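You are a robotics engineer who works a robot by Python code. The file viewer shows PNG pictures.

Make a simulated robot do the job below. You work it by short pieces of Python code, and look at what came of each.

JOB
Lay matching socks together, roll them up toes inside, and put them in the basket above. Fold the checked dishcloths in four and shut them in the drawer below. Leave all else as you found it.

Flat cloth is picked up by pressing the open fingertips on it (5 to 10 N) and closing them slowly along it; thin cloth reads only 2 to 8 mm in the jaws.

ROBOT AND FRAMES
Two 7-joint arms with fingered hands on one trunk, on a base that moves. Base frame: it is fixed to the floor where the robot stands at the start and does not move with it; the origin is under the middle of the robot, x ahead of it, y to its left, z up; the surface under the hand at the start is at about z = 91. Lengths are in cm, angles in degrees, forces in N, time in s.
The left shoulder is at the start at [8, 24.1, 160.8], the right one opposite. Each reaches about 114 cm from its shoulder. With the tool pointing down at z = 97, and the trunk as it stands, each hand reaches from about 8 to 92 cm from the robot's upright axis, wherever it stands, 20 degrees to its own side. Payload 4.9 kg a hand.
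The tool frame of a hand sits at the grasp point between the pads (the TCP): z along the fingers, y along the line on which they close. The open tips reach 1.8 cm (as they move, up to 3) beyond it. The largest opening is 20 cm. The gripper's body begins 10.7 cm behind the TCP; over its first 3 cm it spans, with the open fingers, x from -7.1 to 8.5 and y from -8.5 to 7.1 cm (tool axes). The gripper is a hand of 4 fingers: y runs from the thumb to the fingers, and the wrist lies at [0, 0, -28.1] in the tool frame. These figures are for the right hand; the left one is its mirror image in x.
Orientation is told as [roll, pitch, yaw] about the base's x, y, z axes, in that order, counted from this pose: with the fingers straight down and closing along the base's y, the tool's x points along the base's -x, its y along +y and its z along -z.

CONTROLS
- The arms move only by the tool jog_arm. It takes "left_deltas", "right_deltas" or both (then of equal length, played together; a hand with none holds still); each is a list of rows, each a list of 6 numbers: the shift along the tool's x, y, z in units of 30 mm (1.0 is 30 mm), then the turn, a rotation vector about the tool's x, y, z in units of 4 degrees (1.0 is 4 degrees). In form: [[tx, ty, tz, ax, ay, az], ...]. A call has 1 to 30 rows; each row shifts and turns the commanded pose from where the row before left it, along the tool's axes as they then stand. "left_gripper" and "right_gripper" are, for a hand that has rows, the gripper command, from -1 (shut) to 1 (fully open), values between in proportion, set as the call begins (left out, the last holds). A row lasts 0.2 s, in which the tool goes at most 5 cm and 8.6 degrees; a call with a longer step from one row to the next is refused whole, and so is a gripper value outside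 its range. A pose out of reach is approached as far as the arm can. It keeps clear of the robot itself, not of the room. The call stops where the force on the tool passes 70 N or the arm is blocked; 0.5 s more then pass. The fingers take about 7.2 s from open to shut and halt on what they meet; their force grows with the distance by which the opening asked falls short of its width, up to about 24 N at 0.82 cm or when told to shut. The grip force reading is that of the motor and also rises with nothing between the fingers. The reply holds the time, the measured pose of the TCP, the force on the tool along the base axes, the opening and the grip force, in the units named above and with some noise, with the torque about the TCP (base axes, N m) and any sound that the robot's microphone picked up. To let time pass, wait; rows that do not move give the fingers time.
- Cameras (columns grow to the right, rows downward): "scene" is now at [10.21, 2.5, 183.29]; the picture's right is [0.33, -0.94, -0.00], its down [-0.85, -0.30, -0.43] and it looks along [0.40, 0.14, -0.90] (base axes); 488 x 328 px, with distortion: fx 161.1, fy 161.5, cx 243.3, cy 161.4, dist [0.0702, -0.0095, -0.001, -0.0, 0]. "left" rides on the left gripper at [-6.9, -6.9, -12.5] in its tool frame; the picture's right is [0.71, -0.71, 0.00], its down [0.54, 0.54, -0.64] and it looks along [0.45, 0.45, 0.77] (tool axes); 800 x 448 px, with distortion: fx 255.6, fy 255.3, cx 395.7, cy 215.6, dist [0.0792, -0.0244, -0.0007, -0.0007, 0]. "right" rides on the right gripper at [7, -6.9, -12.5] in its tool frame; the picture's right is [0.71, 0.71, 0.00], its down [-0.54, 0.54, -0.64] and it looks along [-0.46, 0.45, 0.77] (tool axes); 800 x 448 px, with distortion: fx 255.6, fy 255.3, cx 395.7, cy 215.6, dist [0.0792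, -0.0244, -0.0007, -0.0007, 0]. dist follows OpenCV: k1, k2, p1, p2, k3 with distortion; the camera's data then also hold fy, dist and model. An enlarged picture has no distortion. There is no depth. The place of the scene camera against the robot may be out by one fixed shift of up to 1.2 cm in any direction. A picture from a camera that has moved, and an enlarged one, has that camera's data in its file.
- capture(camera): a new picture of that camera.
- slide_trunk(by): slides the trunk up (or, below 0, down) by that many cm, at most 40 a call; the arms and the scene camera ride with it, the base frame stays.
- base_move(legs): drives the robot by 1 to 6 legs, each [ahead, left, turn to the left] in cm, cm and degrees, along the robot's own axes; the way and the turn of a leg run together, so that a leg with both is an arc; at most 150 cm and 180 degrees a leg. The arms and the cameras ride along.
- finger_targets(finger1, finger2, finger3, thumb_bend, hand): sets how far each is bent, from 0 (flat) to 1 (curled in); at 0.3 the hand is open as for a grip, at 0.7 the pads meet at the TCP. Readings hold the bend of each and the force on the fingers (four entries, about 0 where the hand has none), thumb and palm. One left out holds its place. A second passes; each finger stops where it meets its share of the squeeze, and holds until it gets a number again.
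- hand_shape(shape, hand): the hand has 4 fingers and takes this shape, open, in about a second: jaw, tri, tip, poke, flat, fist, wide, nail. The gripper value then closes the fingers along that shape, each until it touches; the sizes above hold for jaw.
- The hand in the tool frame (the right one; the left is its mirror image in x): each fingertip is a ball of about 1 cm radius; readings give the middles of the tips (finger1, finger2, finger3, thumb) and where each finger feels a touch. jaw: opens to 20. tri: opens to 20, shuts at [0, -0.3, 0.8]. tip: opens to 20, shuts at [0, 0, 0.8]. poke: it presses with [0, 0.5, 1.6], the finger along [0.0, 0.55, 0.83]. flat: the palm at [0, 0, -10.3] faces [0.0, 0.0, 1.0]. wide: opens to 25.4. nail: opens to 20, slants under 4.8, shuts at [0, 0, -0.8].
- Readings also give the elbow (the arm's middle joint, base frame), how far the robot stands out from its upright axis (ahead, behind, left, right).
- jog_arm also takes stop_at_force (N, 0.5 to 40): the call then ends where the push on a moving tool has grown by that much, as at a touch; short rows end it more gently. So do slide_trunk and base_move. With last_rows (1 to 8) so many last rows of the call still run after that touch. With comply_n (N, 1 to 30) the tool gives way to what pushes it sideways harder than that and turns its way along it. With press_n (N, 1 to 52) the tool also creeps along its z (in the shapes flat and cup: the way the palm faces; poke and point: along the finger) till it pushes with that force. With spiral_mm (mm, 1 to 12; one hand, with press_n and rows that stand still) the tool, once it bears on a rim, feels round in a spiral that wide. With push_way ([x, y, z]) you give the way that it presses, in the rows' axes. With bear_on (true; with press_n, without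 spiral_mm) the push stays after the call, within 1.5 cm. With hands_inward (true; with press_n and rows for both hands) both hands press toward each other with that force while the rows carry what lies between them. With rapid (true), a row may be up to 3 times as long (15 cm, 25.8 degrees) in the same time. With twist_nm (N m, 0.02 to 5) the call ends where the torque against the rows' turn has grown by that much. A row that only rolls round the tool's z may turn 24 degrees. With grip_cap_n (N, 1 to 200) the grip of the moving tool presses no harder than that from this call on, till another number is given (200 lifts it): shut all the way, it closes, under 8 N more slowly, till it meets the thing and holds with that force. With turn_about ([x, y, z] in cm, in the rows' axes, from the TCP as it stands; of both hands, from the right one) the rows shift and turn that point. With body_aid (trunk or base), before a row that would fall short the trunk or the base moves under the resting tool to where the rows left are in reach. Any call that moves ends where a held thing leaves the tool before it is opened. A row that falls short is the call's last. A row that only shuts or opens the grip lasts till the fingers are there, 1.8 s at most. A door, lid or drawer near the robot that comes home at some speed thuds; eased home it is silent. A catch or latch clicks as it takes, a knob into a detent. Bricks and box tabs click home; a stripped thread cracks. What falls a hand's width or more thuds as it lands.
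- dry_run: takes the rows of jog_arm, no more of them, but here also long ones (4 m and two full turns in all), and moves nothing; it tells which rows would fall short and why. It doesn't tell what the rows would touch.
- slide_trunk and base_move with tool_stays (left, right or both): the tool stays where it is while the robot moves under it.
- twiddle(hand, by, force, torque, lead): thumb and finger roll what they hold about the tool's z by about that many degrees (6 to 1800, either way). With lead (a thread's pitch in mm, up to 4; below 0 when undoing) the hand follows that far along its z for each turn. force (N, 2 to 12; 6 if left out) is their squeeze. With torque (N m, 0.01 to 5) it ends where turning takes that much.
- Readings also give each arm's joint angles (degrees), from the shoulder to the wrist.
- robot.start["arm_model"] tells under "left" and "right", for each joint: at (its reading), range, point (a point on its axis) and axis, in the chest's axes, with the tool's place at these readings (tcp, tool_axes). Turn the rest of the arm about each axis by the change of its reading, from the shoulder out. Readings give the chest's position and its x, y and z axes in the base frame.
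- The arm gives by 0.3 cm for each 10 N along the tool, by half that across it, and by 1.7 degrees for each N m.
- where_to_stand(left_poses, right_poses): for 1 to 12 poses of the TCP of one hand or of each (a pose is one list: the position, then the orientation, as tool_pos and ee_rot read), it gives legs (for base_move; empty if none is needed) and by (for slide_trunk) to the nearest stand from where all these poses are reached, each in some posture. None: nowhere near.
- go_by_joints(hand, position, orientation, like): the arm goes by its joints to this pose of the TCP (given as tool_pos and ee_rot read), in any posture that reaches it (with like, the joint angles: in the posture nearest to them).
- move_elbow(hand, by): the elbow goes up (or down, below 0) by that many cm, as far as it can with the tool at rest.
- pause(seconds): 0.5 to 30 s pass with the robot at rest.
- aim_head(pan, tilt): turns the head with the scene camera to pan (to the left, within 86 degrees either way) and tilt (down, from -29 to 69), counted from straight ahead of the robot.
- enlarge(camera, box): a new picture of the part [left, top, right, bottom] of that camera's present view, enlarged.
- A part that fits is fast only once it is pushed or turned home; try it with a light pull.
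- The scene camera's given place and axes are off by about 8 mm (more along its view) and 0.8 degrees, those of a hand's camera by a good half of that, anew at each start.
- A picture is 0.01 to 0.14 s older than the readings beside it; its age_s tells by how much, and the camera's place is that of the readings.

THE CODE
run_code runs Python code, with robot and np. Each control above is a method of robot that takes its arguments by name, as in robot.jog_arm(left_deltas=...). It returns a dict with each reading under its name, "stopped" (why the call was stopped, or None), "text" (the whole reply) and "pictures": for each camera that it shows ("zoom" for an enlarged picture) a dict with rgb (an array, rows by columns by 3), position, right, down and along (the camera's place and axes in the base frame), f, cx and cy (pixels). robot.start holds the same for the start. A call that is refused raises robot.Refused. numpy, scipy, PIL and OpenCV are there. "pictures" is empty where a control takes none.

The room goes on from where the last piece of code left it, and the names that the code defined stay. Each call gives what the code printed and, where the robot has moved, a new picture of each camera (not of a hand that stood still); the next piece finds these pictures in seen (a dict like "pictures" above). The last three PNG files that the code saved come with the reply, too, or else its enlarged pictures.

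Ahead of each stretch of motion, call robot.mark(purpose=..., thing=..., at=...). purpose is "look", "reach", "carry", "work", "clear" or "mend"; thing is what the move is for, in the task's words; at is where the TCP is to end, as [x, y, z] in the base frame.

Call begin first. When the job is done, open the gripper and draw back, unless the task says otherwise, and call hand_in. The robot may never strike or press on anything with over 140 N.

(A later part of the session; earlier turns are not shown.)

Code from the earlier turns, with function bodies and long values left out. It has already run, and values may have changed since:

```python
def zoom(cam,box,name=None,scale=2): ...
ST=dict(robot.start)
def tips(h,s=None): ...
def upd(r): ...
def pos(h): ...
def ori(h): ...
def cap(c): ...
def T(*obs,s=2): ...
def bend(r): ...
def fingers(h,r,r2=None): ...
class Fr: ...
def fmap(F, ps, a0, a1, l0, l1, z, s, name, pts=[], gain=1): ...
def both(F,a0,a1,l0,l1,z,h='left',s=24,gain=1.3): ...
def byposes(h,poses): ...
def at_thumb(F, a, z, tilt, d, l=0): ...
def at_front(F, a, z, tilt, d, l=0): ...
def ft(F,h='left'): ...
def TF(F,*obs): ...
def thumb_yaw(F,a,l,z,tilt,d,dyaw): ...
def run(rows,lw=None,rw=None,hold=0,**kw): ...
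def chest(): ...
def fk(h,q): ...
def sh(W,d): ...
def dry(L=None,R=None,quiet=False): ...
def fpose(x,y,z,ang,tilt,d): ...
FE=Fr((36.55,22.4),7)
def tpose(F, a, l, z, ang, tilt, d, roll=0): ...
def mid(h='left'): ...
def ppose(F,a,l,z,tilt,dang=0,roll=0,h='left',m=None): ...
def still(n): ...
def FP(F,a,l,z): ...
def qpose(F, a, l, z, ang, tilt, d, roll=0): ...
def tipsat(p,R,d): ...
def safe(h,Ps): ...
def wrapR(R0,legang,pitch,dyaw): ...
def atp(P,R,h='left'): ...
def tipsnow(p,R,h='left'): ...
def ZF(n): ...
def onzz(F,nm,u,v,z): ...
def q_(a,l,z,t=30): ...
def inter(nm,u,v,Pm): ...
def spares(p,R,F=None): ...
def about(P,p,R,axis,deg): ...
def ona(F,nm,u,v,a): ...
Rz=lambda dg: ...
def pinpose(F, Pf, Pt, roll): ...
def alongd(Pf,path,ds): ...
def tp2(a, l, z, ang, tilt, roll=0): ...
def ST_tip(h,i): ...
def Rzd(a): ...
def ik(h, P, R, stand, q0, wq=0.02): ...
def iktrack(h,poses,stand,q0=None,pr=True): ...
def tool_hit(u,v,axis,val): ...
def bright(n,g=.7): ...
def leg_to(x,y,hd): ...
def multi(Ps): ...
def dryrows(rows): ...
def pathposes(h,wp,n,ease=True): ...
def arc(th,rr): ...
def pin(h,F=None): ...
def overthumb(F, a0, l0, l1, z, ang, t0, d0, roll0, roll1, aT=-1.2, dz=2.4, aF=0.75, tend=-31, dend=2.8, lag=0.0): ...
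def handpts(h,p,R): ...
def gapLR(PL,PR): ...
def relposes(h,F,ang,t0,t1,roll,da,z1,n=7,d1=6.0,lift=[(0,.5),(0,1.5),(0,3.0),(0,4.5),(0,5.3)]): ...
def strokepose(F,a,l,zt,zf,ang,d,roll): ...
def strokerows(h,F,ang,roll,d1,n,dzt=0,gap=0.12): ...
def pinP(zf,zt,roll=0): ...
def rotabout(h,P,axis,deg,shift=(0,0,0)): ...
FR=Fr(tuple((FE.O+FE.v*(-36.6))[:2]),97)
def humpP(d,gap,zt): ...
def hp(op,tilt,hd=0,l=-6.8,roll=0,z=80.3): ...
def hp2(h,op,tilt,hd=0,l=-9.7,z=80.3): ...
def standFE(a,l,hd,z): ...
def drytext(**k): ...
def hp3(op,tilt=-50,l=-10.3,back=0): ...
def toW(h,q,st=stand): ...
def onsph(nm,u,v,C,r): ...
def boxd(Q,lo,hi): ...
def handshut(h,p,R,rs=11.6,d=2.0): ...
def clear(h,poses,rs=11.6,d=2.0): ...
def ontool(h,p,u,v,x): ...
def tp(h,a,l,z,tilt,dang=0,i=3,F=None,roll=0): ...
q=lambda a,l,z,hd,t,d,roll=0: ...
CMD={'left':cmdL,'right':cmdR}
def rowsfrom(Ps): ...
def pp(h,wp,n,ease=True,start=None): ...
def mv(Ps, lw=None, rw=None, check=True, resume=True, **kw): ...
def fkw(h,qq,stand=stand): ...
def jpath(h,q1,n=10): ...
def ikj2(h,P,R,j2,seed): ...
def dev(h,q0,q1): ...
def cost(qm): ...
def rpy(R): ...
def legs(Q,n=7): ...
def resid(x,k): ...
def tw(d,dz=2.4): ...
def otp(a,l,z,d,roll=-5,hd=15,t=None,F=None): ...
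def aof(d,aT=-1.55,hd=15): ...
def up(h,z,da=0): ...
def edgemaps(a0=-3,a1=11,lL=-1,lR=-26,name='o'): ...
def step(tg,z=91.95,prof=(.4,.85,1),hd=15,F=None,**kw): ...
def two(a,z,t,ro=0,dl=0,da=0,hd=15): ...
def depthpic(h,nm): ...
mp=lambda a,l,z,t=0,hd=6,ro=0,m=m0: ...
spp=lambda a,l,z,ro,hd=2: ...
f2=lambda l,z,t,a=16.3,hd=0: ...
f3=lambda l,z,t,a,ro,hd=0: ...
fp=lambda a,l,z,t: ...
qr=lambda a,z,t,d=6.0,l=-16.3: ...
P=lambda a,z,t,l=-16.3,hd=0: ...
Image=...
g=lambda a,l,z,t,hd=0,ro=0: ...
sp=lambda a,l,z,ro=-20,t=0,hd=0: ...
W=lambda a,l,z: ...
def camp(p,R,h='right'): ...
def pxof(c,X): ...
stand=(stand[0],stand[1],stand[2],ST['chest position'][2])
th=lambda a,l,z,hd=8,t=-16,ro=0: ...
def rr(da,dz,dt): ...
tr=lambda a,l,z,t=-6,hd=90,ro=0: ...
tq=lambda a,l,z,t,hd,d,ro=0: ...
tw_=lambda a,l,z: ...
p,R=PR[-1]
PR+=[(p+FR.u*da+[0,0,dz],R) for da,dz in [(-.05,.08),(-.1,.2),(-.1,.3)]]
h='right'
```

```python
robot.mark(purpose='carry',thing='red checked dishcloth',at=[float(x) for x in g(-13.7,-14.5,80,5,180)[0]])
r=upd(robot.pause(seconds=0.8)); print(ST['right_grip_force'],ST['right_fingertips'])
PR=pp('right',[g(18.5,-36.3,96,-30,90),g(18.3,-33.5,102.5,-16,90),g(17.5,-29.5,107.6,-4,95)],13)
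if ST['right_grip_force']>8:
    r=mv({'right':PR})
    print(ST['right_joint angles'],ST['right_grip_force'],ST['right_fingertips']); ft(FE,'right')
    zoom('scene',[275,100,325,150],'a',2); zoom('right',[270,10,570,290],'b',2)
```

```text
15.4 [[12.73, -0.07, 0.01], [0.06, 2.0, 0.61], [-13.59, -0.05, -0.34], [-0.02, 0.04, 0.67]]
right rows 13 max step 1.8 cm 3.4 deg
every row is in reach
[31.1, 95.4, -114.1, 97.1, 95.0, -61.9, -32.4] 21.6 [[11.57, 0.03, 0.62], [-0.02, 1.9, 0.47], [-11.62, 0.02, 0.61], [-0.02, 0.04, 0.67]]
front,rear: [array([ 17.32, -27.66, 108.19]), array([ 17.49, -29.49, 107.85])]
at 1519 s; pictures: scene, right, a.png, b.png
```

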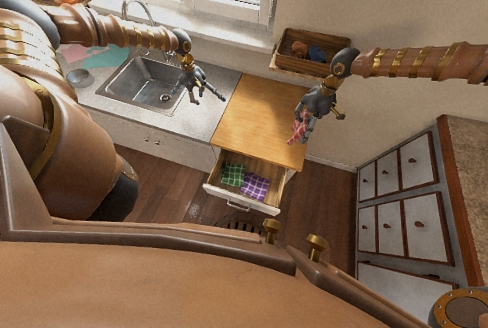

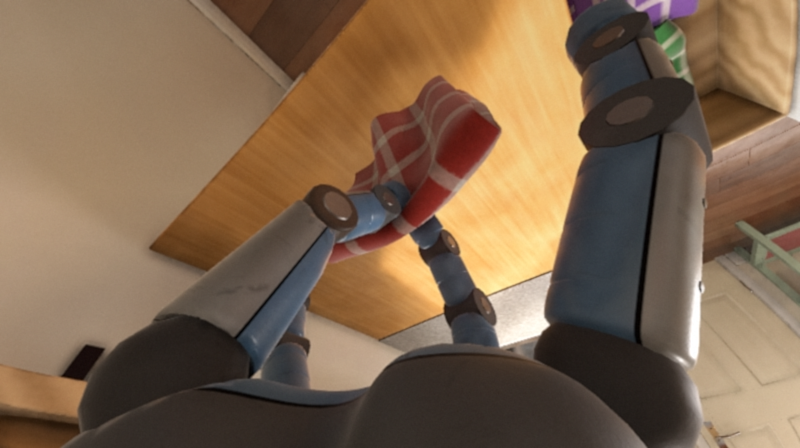

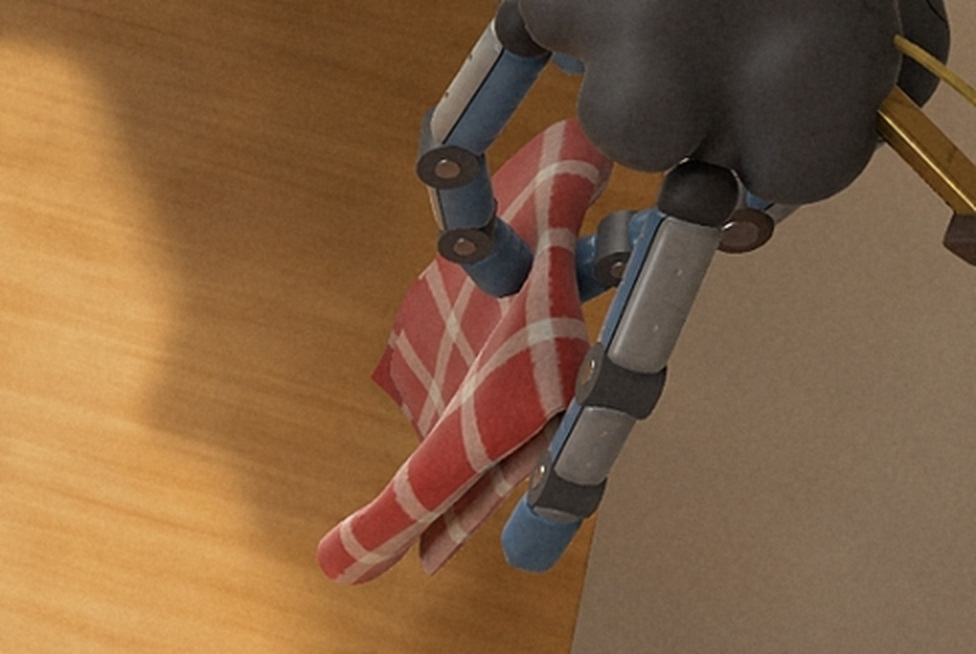

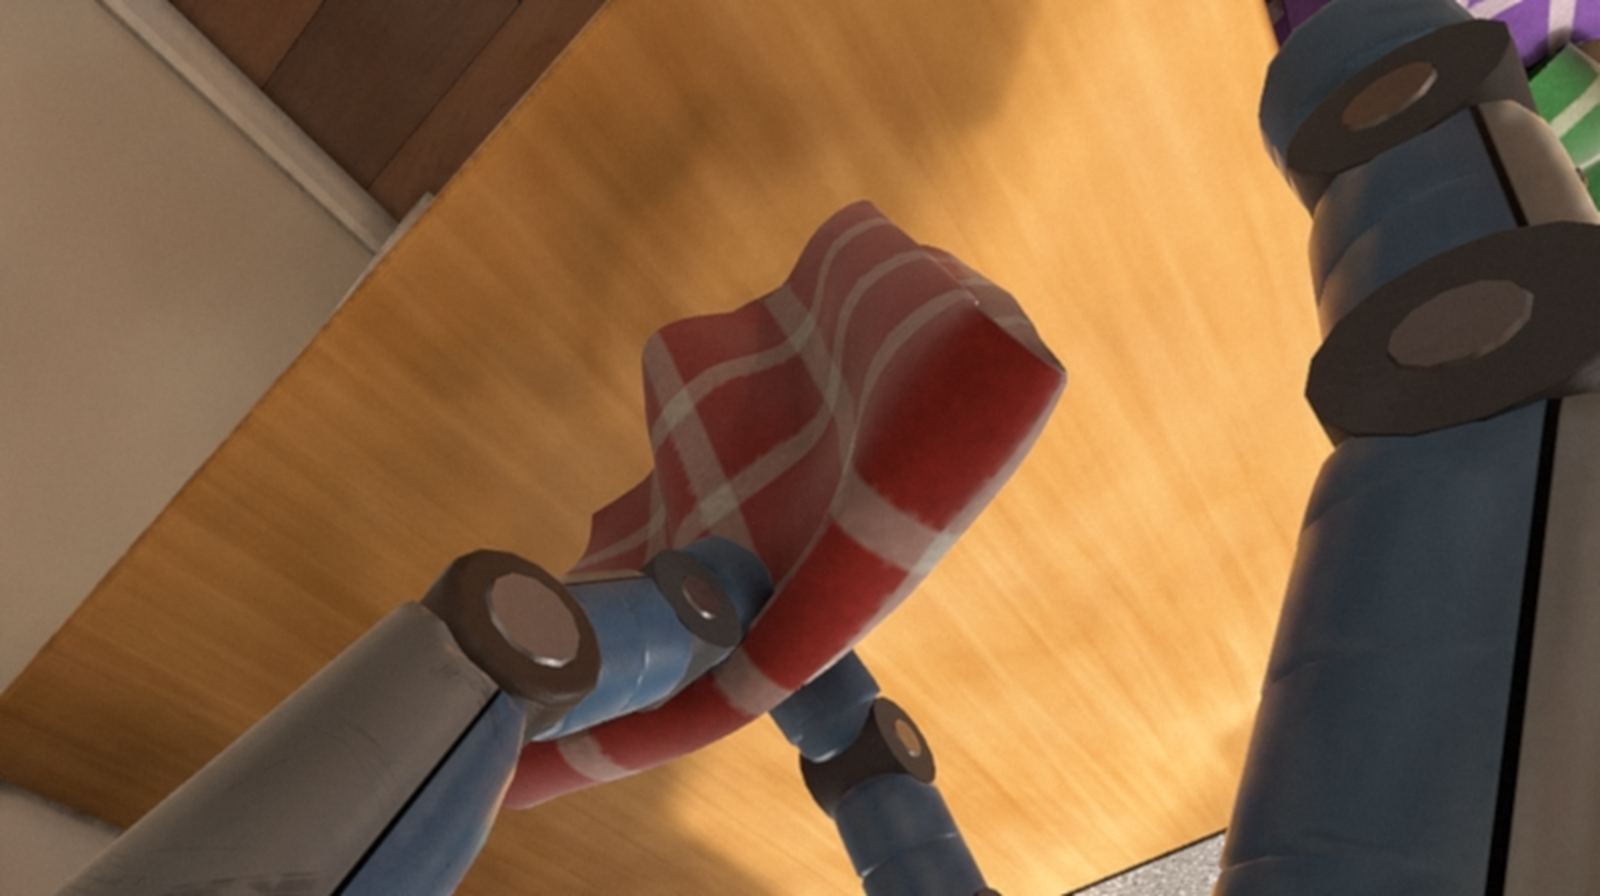

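```python
mQ=mid('right'); g2=lambda a,l,z,t,hd=180,ro=0: ppose(FE,a,l,z,t,hd,ro,'right',mQ)
LR=-15.5
PR=pp('right',[g2(16,-22,108,0,135),g2(13,LR,107.6,4,180)],16)
way2=[(8,103.5,12),(2,100,22),(-3.8,98,30),(-3.8,90.5,33),(-7.5,87.5,30),(-12,84,20),(-13.5,80.5,5)]
iktrack('right',PR[::4]+[PR[-1]]+[g2(a,LR,z,t) for a,z,t in way2],stand)
clear('right',[g2(a,LR,z,t) for a,z,t in way2])
r=mv({'right':PR})
print(ST['right_joint angles'],ST['right_grip_force']); ft(FE,'right')
zoom('scene',[240,95,290,145],'a',2); zoom('right',[270,10,570,290],'b',2)
```

```text
[  32.   89. -108.   96.   89.  -69.  -33.] 0.0 [ 41. -42. 149.]
[  28.   86. -105.   94.   86.  -74.  -51.] 0.0 [ 42. -39. 147.]
[  23.   86. -104.   94.   84.  -77.  -72.] 0.0 [ 43. -35. 147.]
[  19.   85. -104.   96.   80.  -77.  -93.] 0.0 [ 43. -32. 146.]
[  18.   84. -103.   96.   79.  -77. -100.] 0.0 [ 43. -31. 146.]
[  20.   80. -107.  108.   63.  -77.  -87.] 0.0 [ 43. -33. 142.]
[  20.   75. -114.  119.   43.  -83.  -72.] 0.01 [ 42. -32. 138.]
[  16.   72. -122.  125.   30.  -92.  -60.] 0.01 [ 41. -30. 135.]
[  18.   62. -126.  117.   18.  -90.  -62.] 0.01 [ 38. -31. 128.]
[  21.   56. -127.  117.   15.  -91.  -65.] 0.01 [ 35. -32. 124.]
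[  24.   51. -127.  115.   20.  -87.  -71.] 0.01 [ 32. -33. 121.]
[  29.   47. -121.  107.   34.  -81.  -84.] 0.0 [ 30. -35. 119.]
[  9.  -15.5 103.5] {'panel': 29.2, 'table': 11.0, 'rwall': 17.0, 'lwall': 21.4, 'floor': 27.2}
[  3.  -15.5 100.2] {'panel': 21.2, 'table': 7.5, 'rwall': 13.3, 'lwall': 18.5, 'floor': 23.7}
[ -2.8 -15.5  98.3] {'panel': 14.7, 'table': 6.5, 'rwall': 11.4, 'lwall': 17.2, 'floor': 21.7}
[ -2.9 -15.5  90.8] {'panel': 10.2, 'table': 1.0, 'rwall': 4.3, 'lwall': 13.2, 'floor': 14.2}
[ -6.5 -15.5  87.8] {'panel': 5.9, 'table': 3.3, 'rwall': 1.7, 'lwall': 12.5, 'floor': 11.2}
[-11.  -15.5  84.1] {'panel': 1.6, 'table': 5.9, 'rwall': 1.0, 'lwall': 12.3, 'floor': 7.7}
[-12.5 -15.5  80.4] {'panel': 1.4, 'table': 5.4, 'rwall': 1.0, 'lwall': 12.3, 'floor': 4.2}
right rows 16 max step 1.2 cm 6.7 deg
every row is in reach
[15.6, 95.2, -113.6, 97.9, 87.5, -65.2, -97.8] 22.1
front,rear: [array([ 11.95, -15.5 , 107.74]), array([ 13.82, -15.5 , 107.67])]
at 1524 s; pictures: scene, right, a.png, b.png
```

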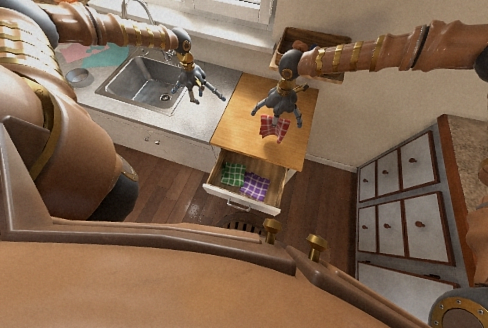

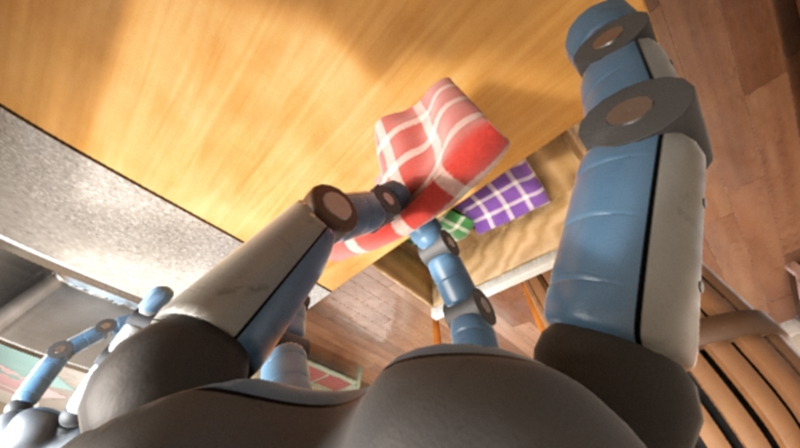

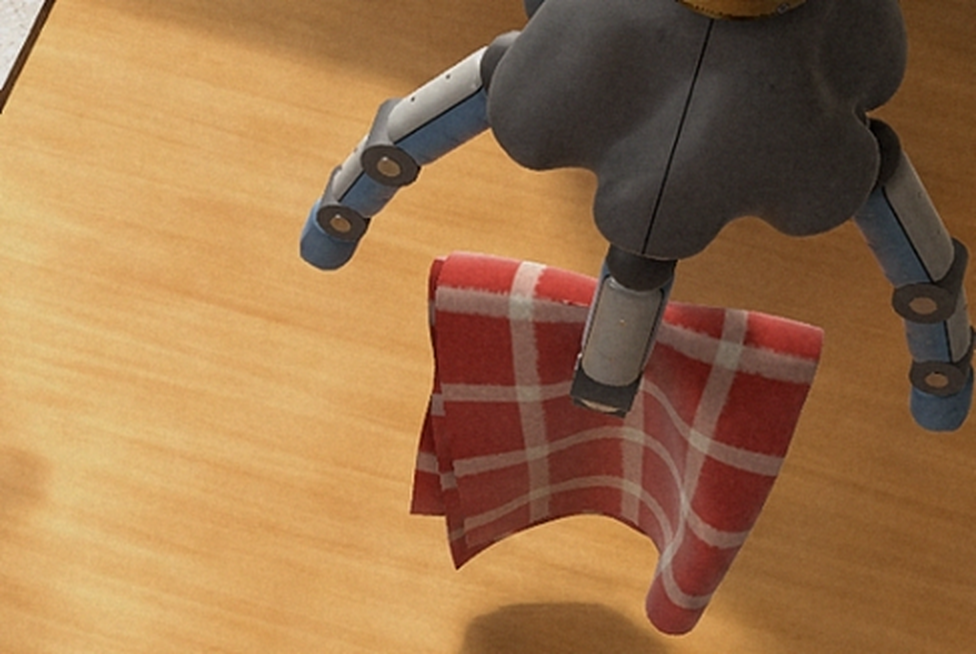

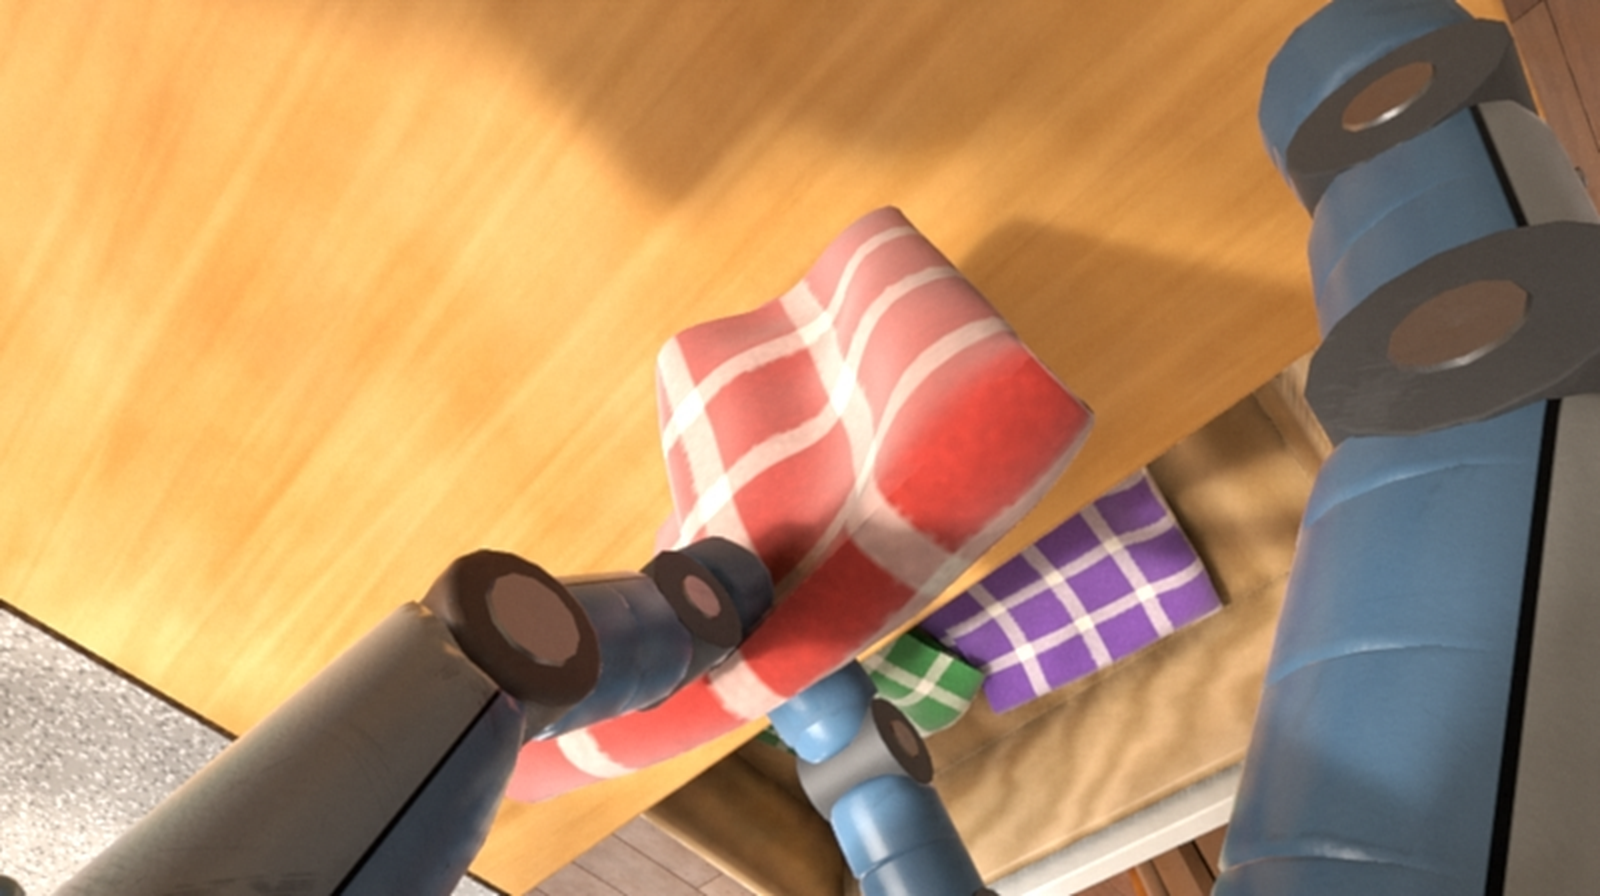

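```python
PR=pp('right',[g2(10.5,LR,104.6,12),g2(6,LR,101.8,22),g2(0.5,LR,99.2,30)],11)
r=mv({'right':PR})
print(ST['right_joint angles'],ST['right_grip_force']); ft(FE,'right')
zoom('scene',[235,115,285,165],'a',2); Image.fromarray(cap('right')['rgb']).save('b.png')
```

```text
right rows 11 max step 1.8 cm 3.6 deg
every row is in reach
[8.7, 88.1, -128.3, 123.1, 38.9, -78.1, -49.0] 22.0
front,rear: [array([ -0.45, -15.5 ,  98.86]), array([  1.26, -15.5 ,  99.62])]
at 1526 s; pictures: scene, right, a.png, b.png
```

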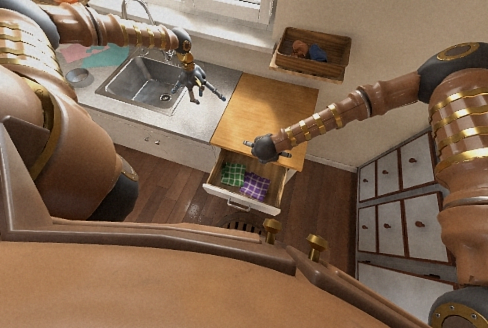

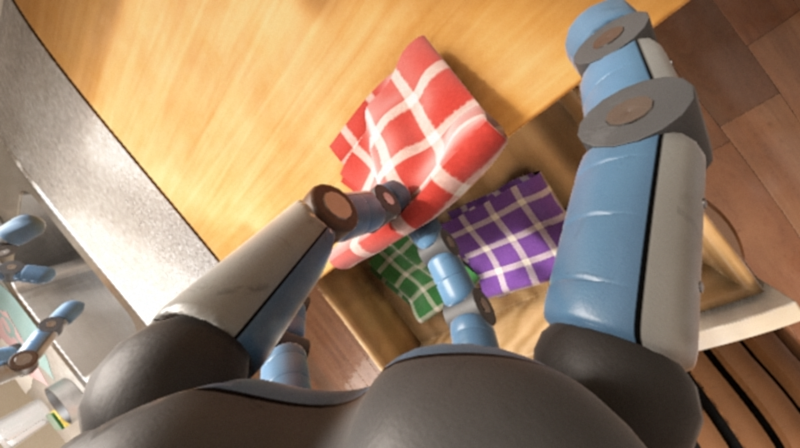

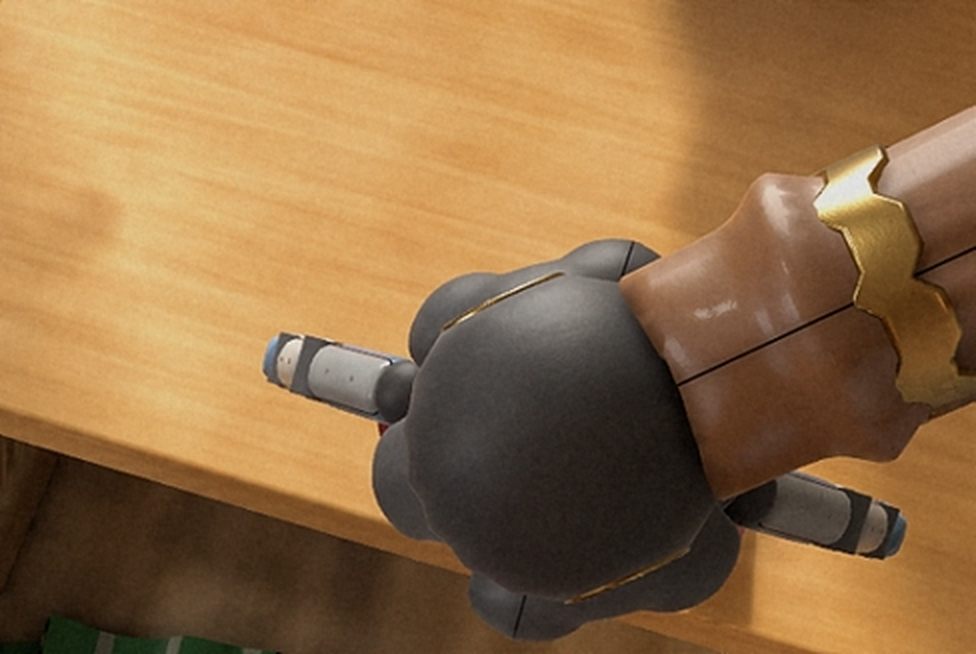

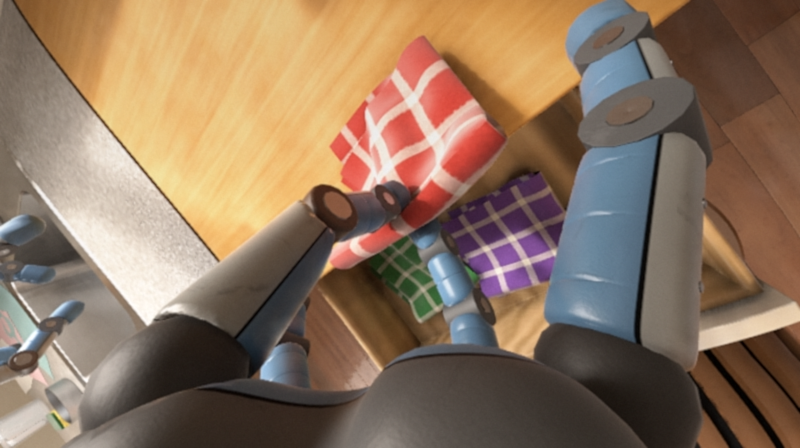

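```python
zoom('right',[300,20,540,240],'b',2); fmap(FE,cap('right'),-6,18,-28,-2,91.6,28,'o',tips('right'),1.2)
```

```text
at 1526 s; pictures: b.png, o.png
```

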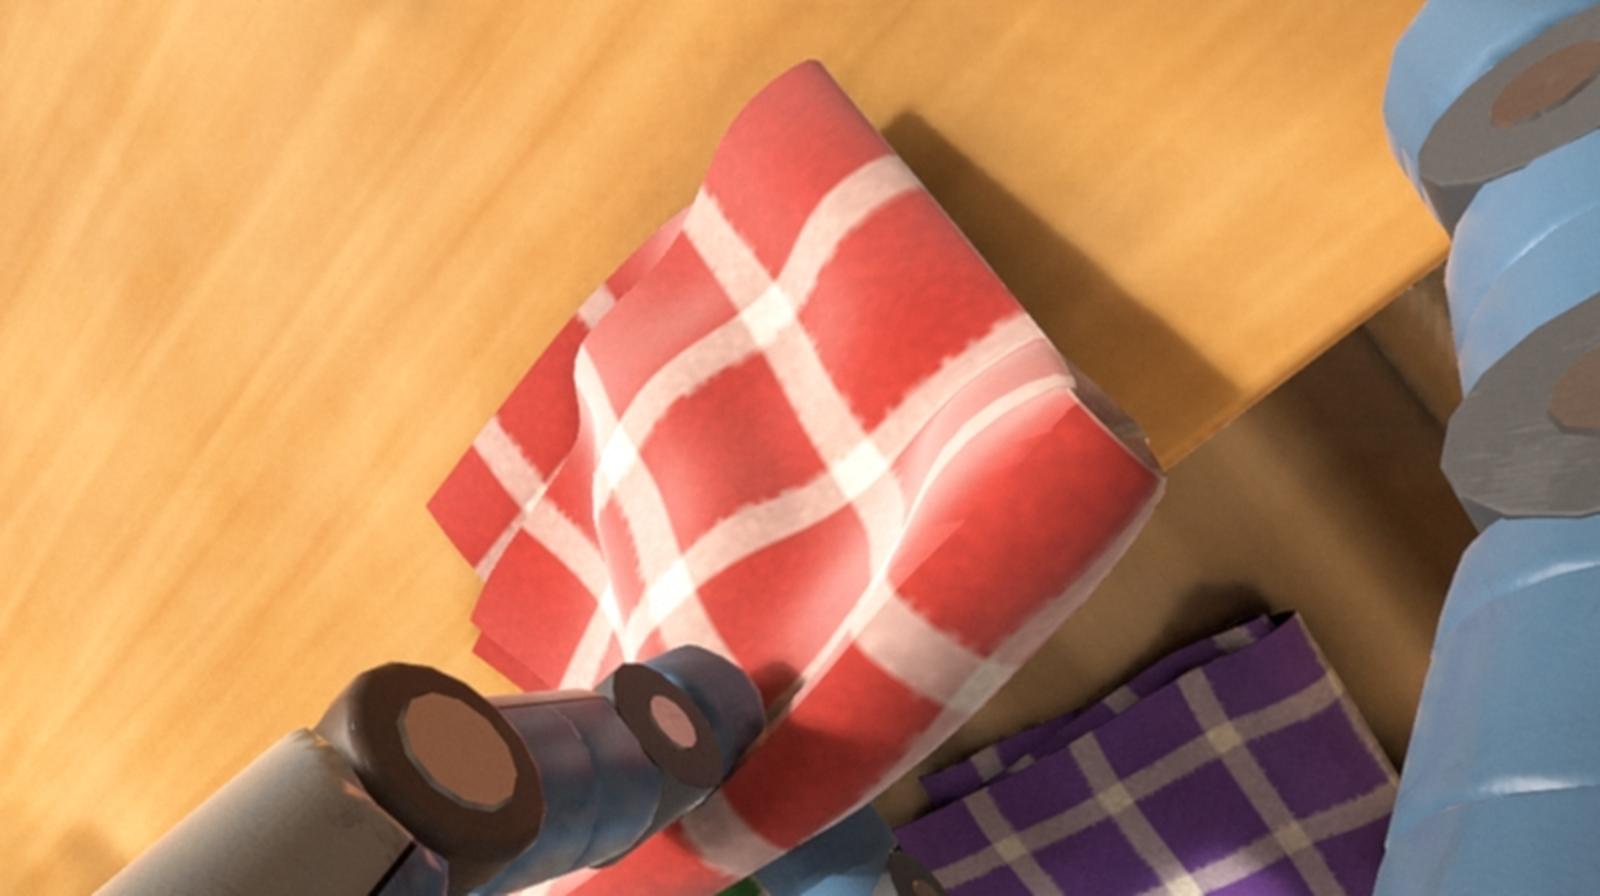

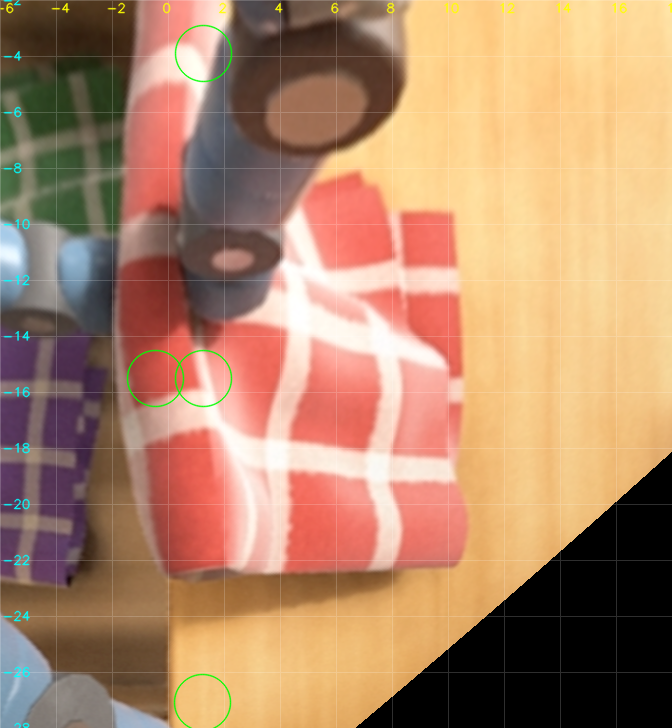

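```python
PR=pp('right',[g2(-3.5,LR,96,32),g2(-6.5,LR,91.5,32),g2(-9,LR,87.8,29)],10)
clear('right',PR[::3])
r=mv({'right':PR})
print(ST['right_joint angles'],ST['right_grip_force'],ST['right_wrist_force']); ft(FE,'right')
zoom('right',[260,0,600,300],'b',2)
```

```text
[  1.  -15.5  99.2] {'panel': 18.2, 'table': 6.5, 'rwall': 12.4, 'lwall': 17.8, 'floor': 22.7}
[ -2.9 -15.5  96. ] {'panel': 12.9, 'table': 4.6, 'rwall': 9.2, 'lwall': 15.7, 'floor': 19.4}
[ -6.  -15.5  91.2] {'panel': 7.7, 'table': 4.0, 'rwall': 4.6, 'lwall': 13.4, 'floor': 14.7}
[ -8.  -15.5  88.1] {'panel': 4.8, 'table': 4.7, 'rwall': 1.9, 'lwall': 12.5, 'floor': 11.5}
right rows 10 max step 1.9 cm 1.3 deg
every row is in reach
[2.7, 74.2, -137.1, 118.7, 27.3, -82.7, -39.6] 22.0 [2.9, -0.3, 1.1]
front,rear: [array([ -9.9 , -15.49,  87.42]), array([ -8.18, -15.48,  88.16])]
at 1529 s; pictures: scene, right, b.png
```

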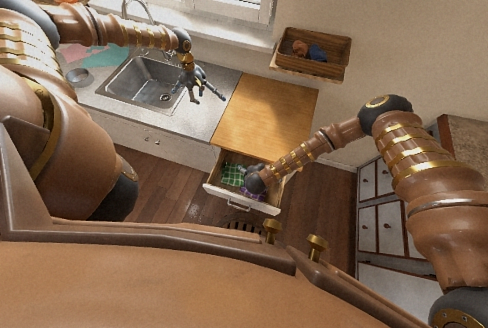

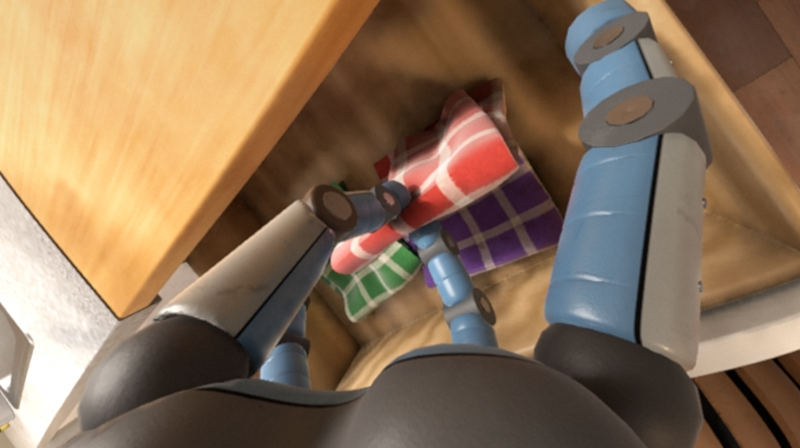

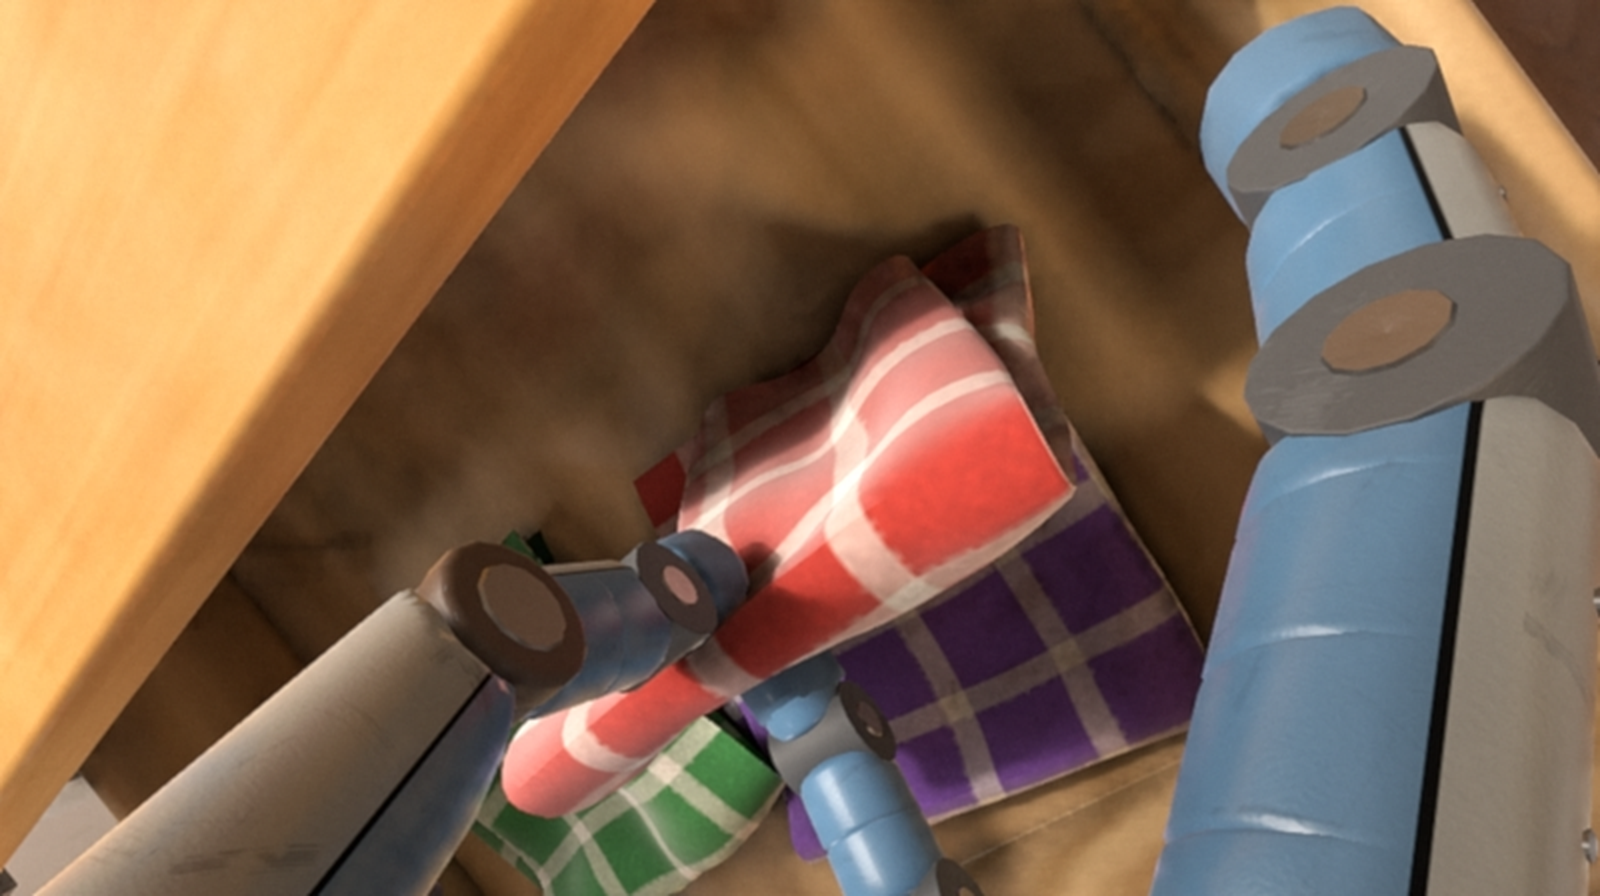

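```python
PR=pp('right',[g2(-11.6,LR,84.6,20),g2(-13.6,LR,81.6,8)],8)
clear('right',PR[1::2])
r=mv({'right':PR})
print(ST['right_joint angles'],ST['right_grip_force'],ST['right_wrist_force']); ft(FE,'right')
zoom('right',[260,0,600,300],'b',2); fmap(FE,cap('right'),-22,6,-30,0,77,26,'o',tips('right'),1.4)
```

```text
[ -9.2 -15.5  86.6] {'panel': 3.5, 'table': 5.3, 'rwall': 1.1, 'lwall': 12.3, 'floor': 10.1}
[-10.9 -15.5  84.4] {'panel': 1.9, 'table': 5.6, 'rwall': 1.0, 'lwall': 12.3, 'floor': 8.0}
[-12.1 -15.5  82.5] {'panel': 1.2, 'table': 6.0, 'rwall': 1.0, 'lwall': 12.3, 'floor': 6.2}
[-12.6 -15.5  81.5] {'panel': 1.1, 'table': 6.1, 'rwall': 1.0, 'lwall': 12.3, 'floor': 5.3}
right rows 8 max step 1.4 cm 3.4 deg
every row is in reach
[6.3, 72.2, -136.3, 110.6, 43.2, -62.2, -52.8] 21.7 [0.2, -0.5, 1.9]
front,rear: [array([-14.46, -15.51,  81.5 ]), array([-12.59, -15.51,  81.57])]
at 1535 s; pictures: scene, right, b.png, o.png
```

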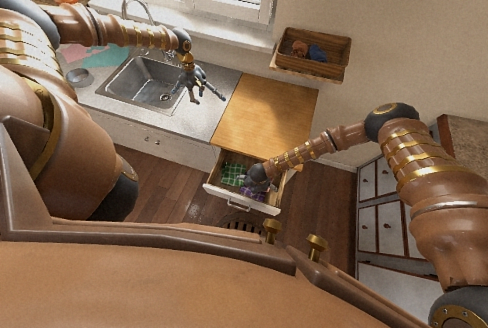

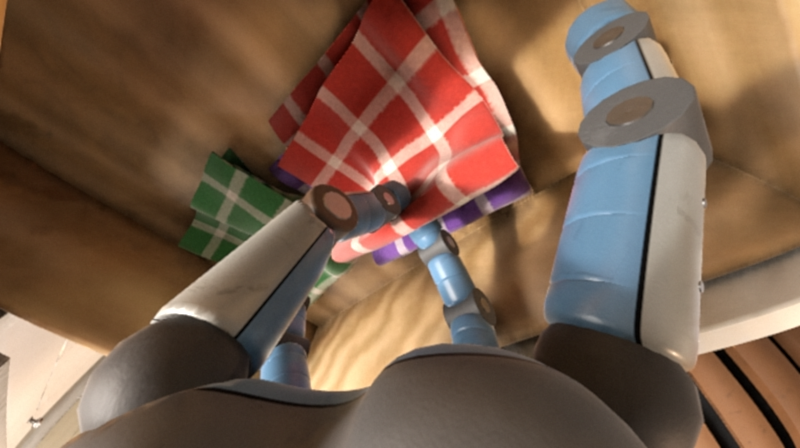

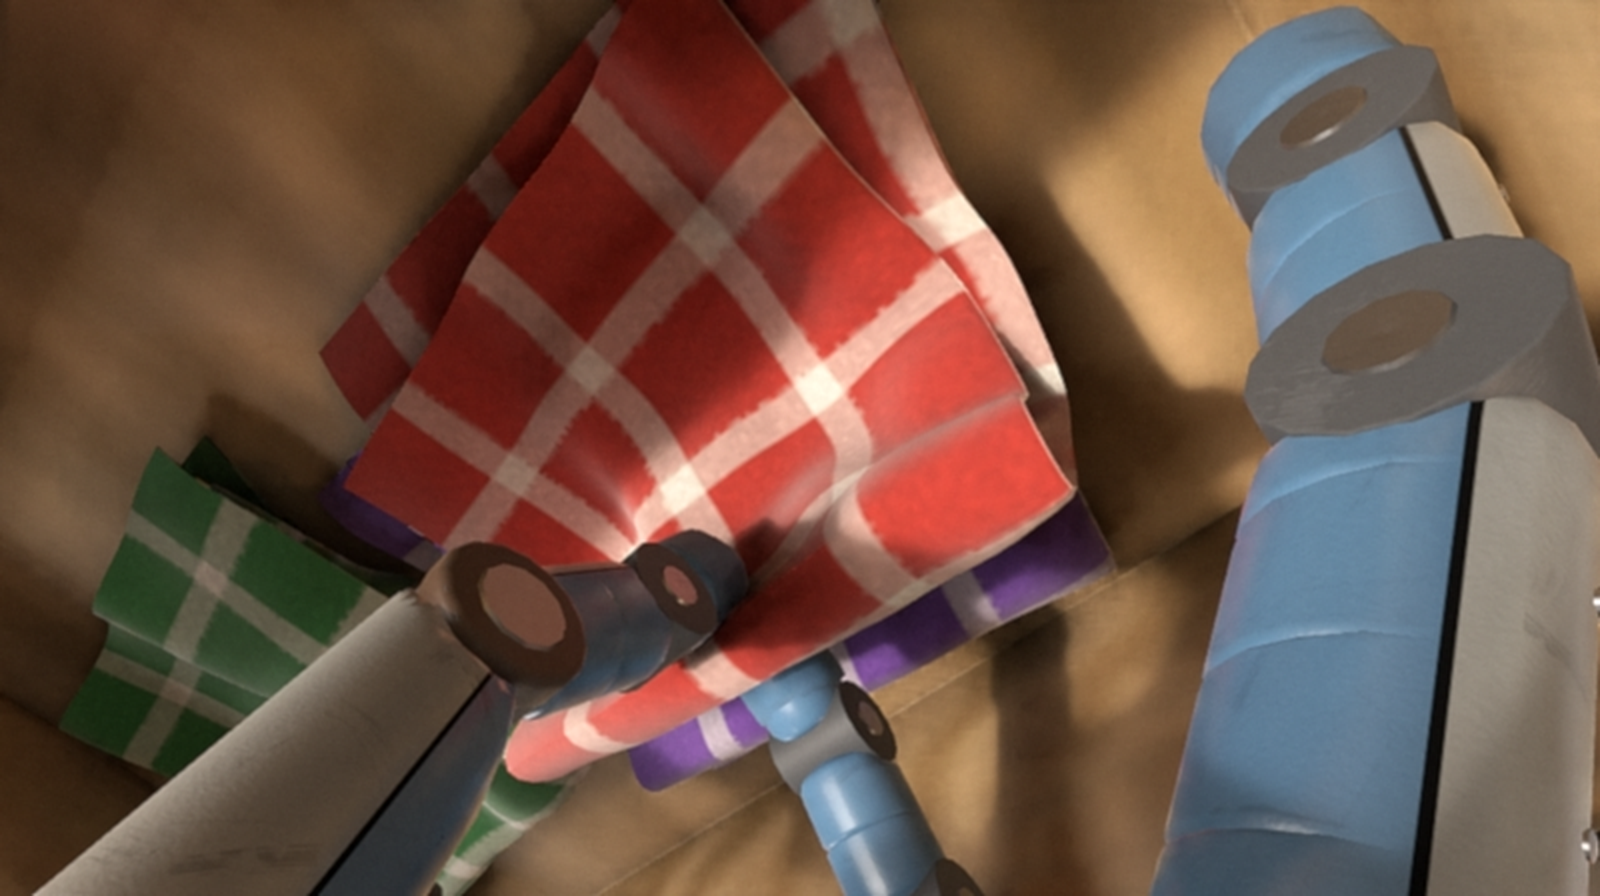

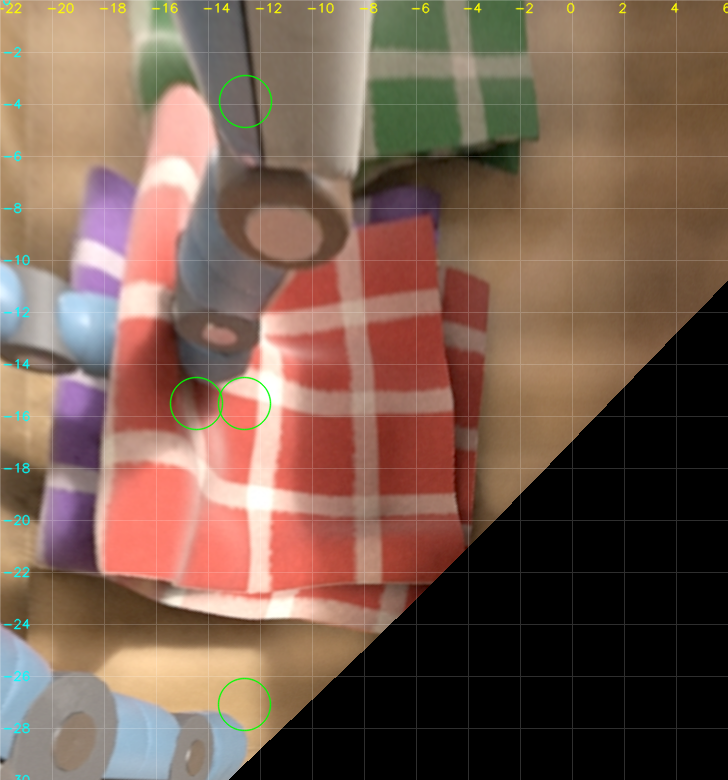

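```python
PR=pp('right',[g2(-14.3,LR,79.9,0)],4)
clear('right',PR[-1:])
r=mv({'right':PR})
robot.mark(purpose='clear',thing='red checked dishcloth',at=[float(x) for x in g2(-13,LR,90,-4)[0]])
r=upd(robot.finger_targets(finger2=.625,thumb_bend=.67,hand='right')); print(ST['right_fingertips'],ST['right_wrist_force']); ft(FE,'right')
CMD['right']=(pos('right'),ori('right'))
K=pos('right')+ori('right')@np.array([0,6.3,-4.5])
Ps=[rotabout('right',K,FE.v,dg,FE.u*da+[0,0,dz]) for dg,dz,da in [(4,.7,0),(8,1.5,-.1),(12,2.4,-.2),(14,3.8,-.3),(13,5.6,-.3),(10,7.6,-.2),(6,9.3,0),(3,10.3,0)]]
clear('right',Ps,11.6,5)
print([FE.of(p+R@np.array(ST['right_fingertips'][3])).round(1) for p,R in Ps])
zoom('right',[260,0,600,300],'b',2)
```

```text
[-13.3 -15.5  79.7] {'panel': 1.1, 'table': 4.7, 'rwall': 1.0, 'lwall': 12.3, 'floor': 3.6}
right rows 4 max step 0.6 cm 2.5 deg
every row is in reach
[[11.57, 0.03, 0.62], [-0.01, 2.92, 0.81], [-11.62, 0.02, 0.61], [0.02, -1.7, 0.81]] [1.1, 0.0, 1.3]
front,rear: [array([-16.17, -15.44,  79.65]), array([-11.55, -15.48,  79.66])]
[-13.6 -15.5  79.9] {'panel': 0.4, 'table': 4.1, 'rwall': 1.0, 'lwall': 12.3, 'floor': 3.7}
[-14.1 -15.5  80.3] {'panel': 0.3, 'table': 3.7, 'rwall': 1.0, 'lwall': 12.3, 'floor': 3.9}
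[-14.7 -15.5  80.9] {'panel': 0.2, 'table': 3.4, 'rwall': 1.0, 'lwall': 12.3, 'floor': 4.3}
[-15.  -15.5  82.1] {'panel': 0.2, 'table': 3.6, 'rwall': 1.0, 'lwall': 12.3, 'floor': 5.5}
[-14.9 -15.5  84. ] {'panel': 1.1, 'table': 4.7, 'rwall': 1.0, 'lwall': 12.3, 'floor': 7.4}
[-14.5 -15.5  86.3] {'panel': 2.2, 'table': 5.6, 'rwall': 1.1, 'lwall': 12.3, 'floor': 9.8}
[-13.8 -15.5  88.3] {'panel': 3.4, 'table': 5.5, 'rwall': 2.2, 'lwall': 12.5, 'floor': 12.0}
[-13.5 -15.5  89.6] {'panel': 4.3, 'table': 6.0, 'rwall': 3.2, 'lwall': 12.8, 'floor': 13.5}
[array([-11.9, -15.5,  79.8]), array([-12.5, -15.5,  80.1]), array([-13. , -15.5,  80.5]), array([-13.4, -15.5,  81.7]), array([-13.2, -15.5,  83.6]), array([-12.8, -15.5,  86. ]), array([-12.1, -15.5,  88.2]), array([-11.8, -15.5,  89.6])]
at 1537 s; pictures: scene, right, b.png
```

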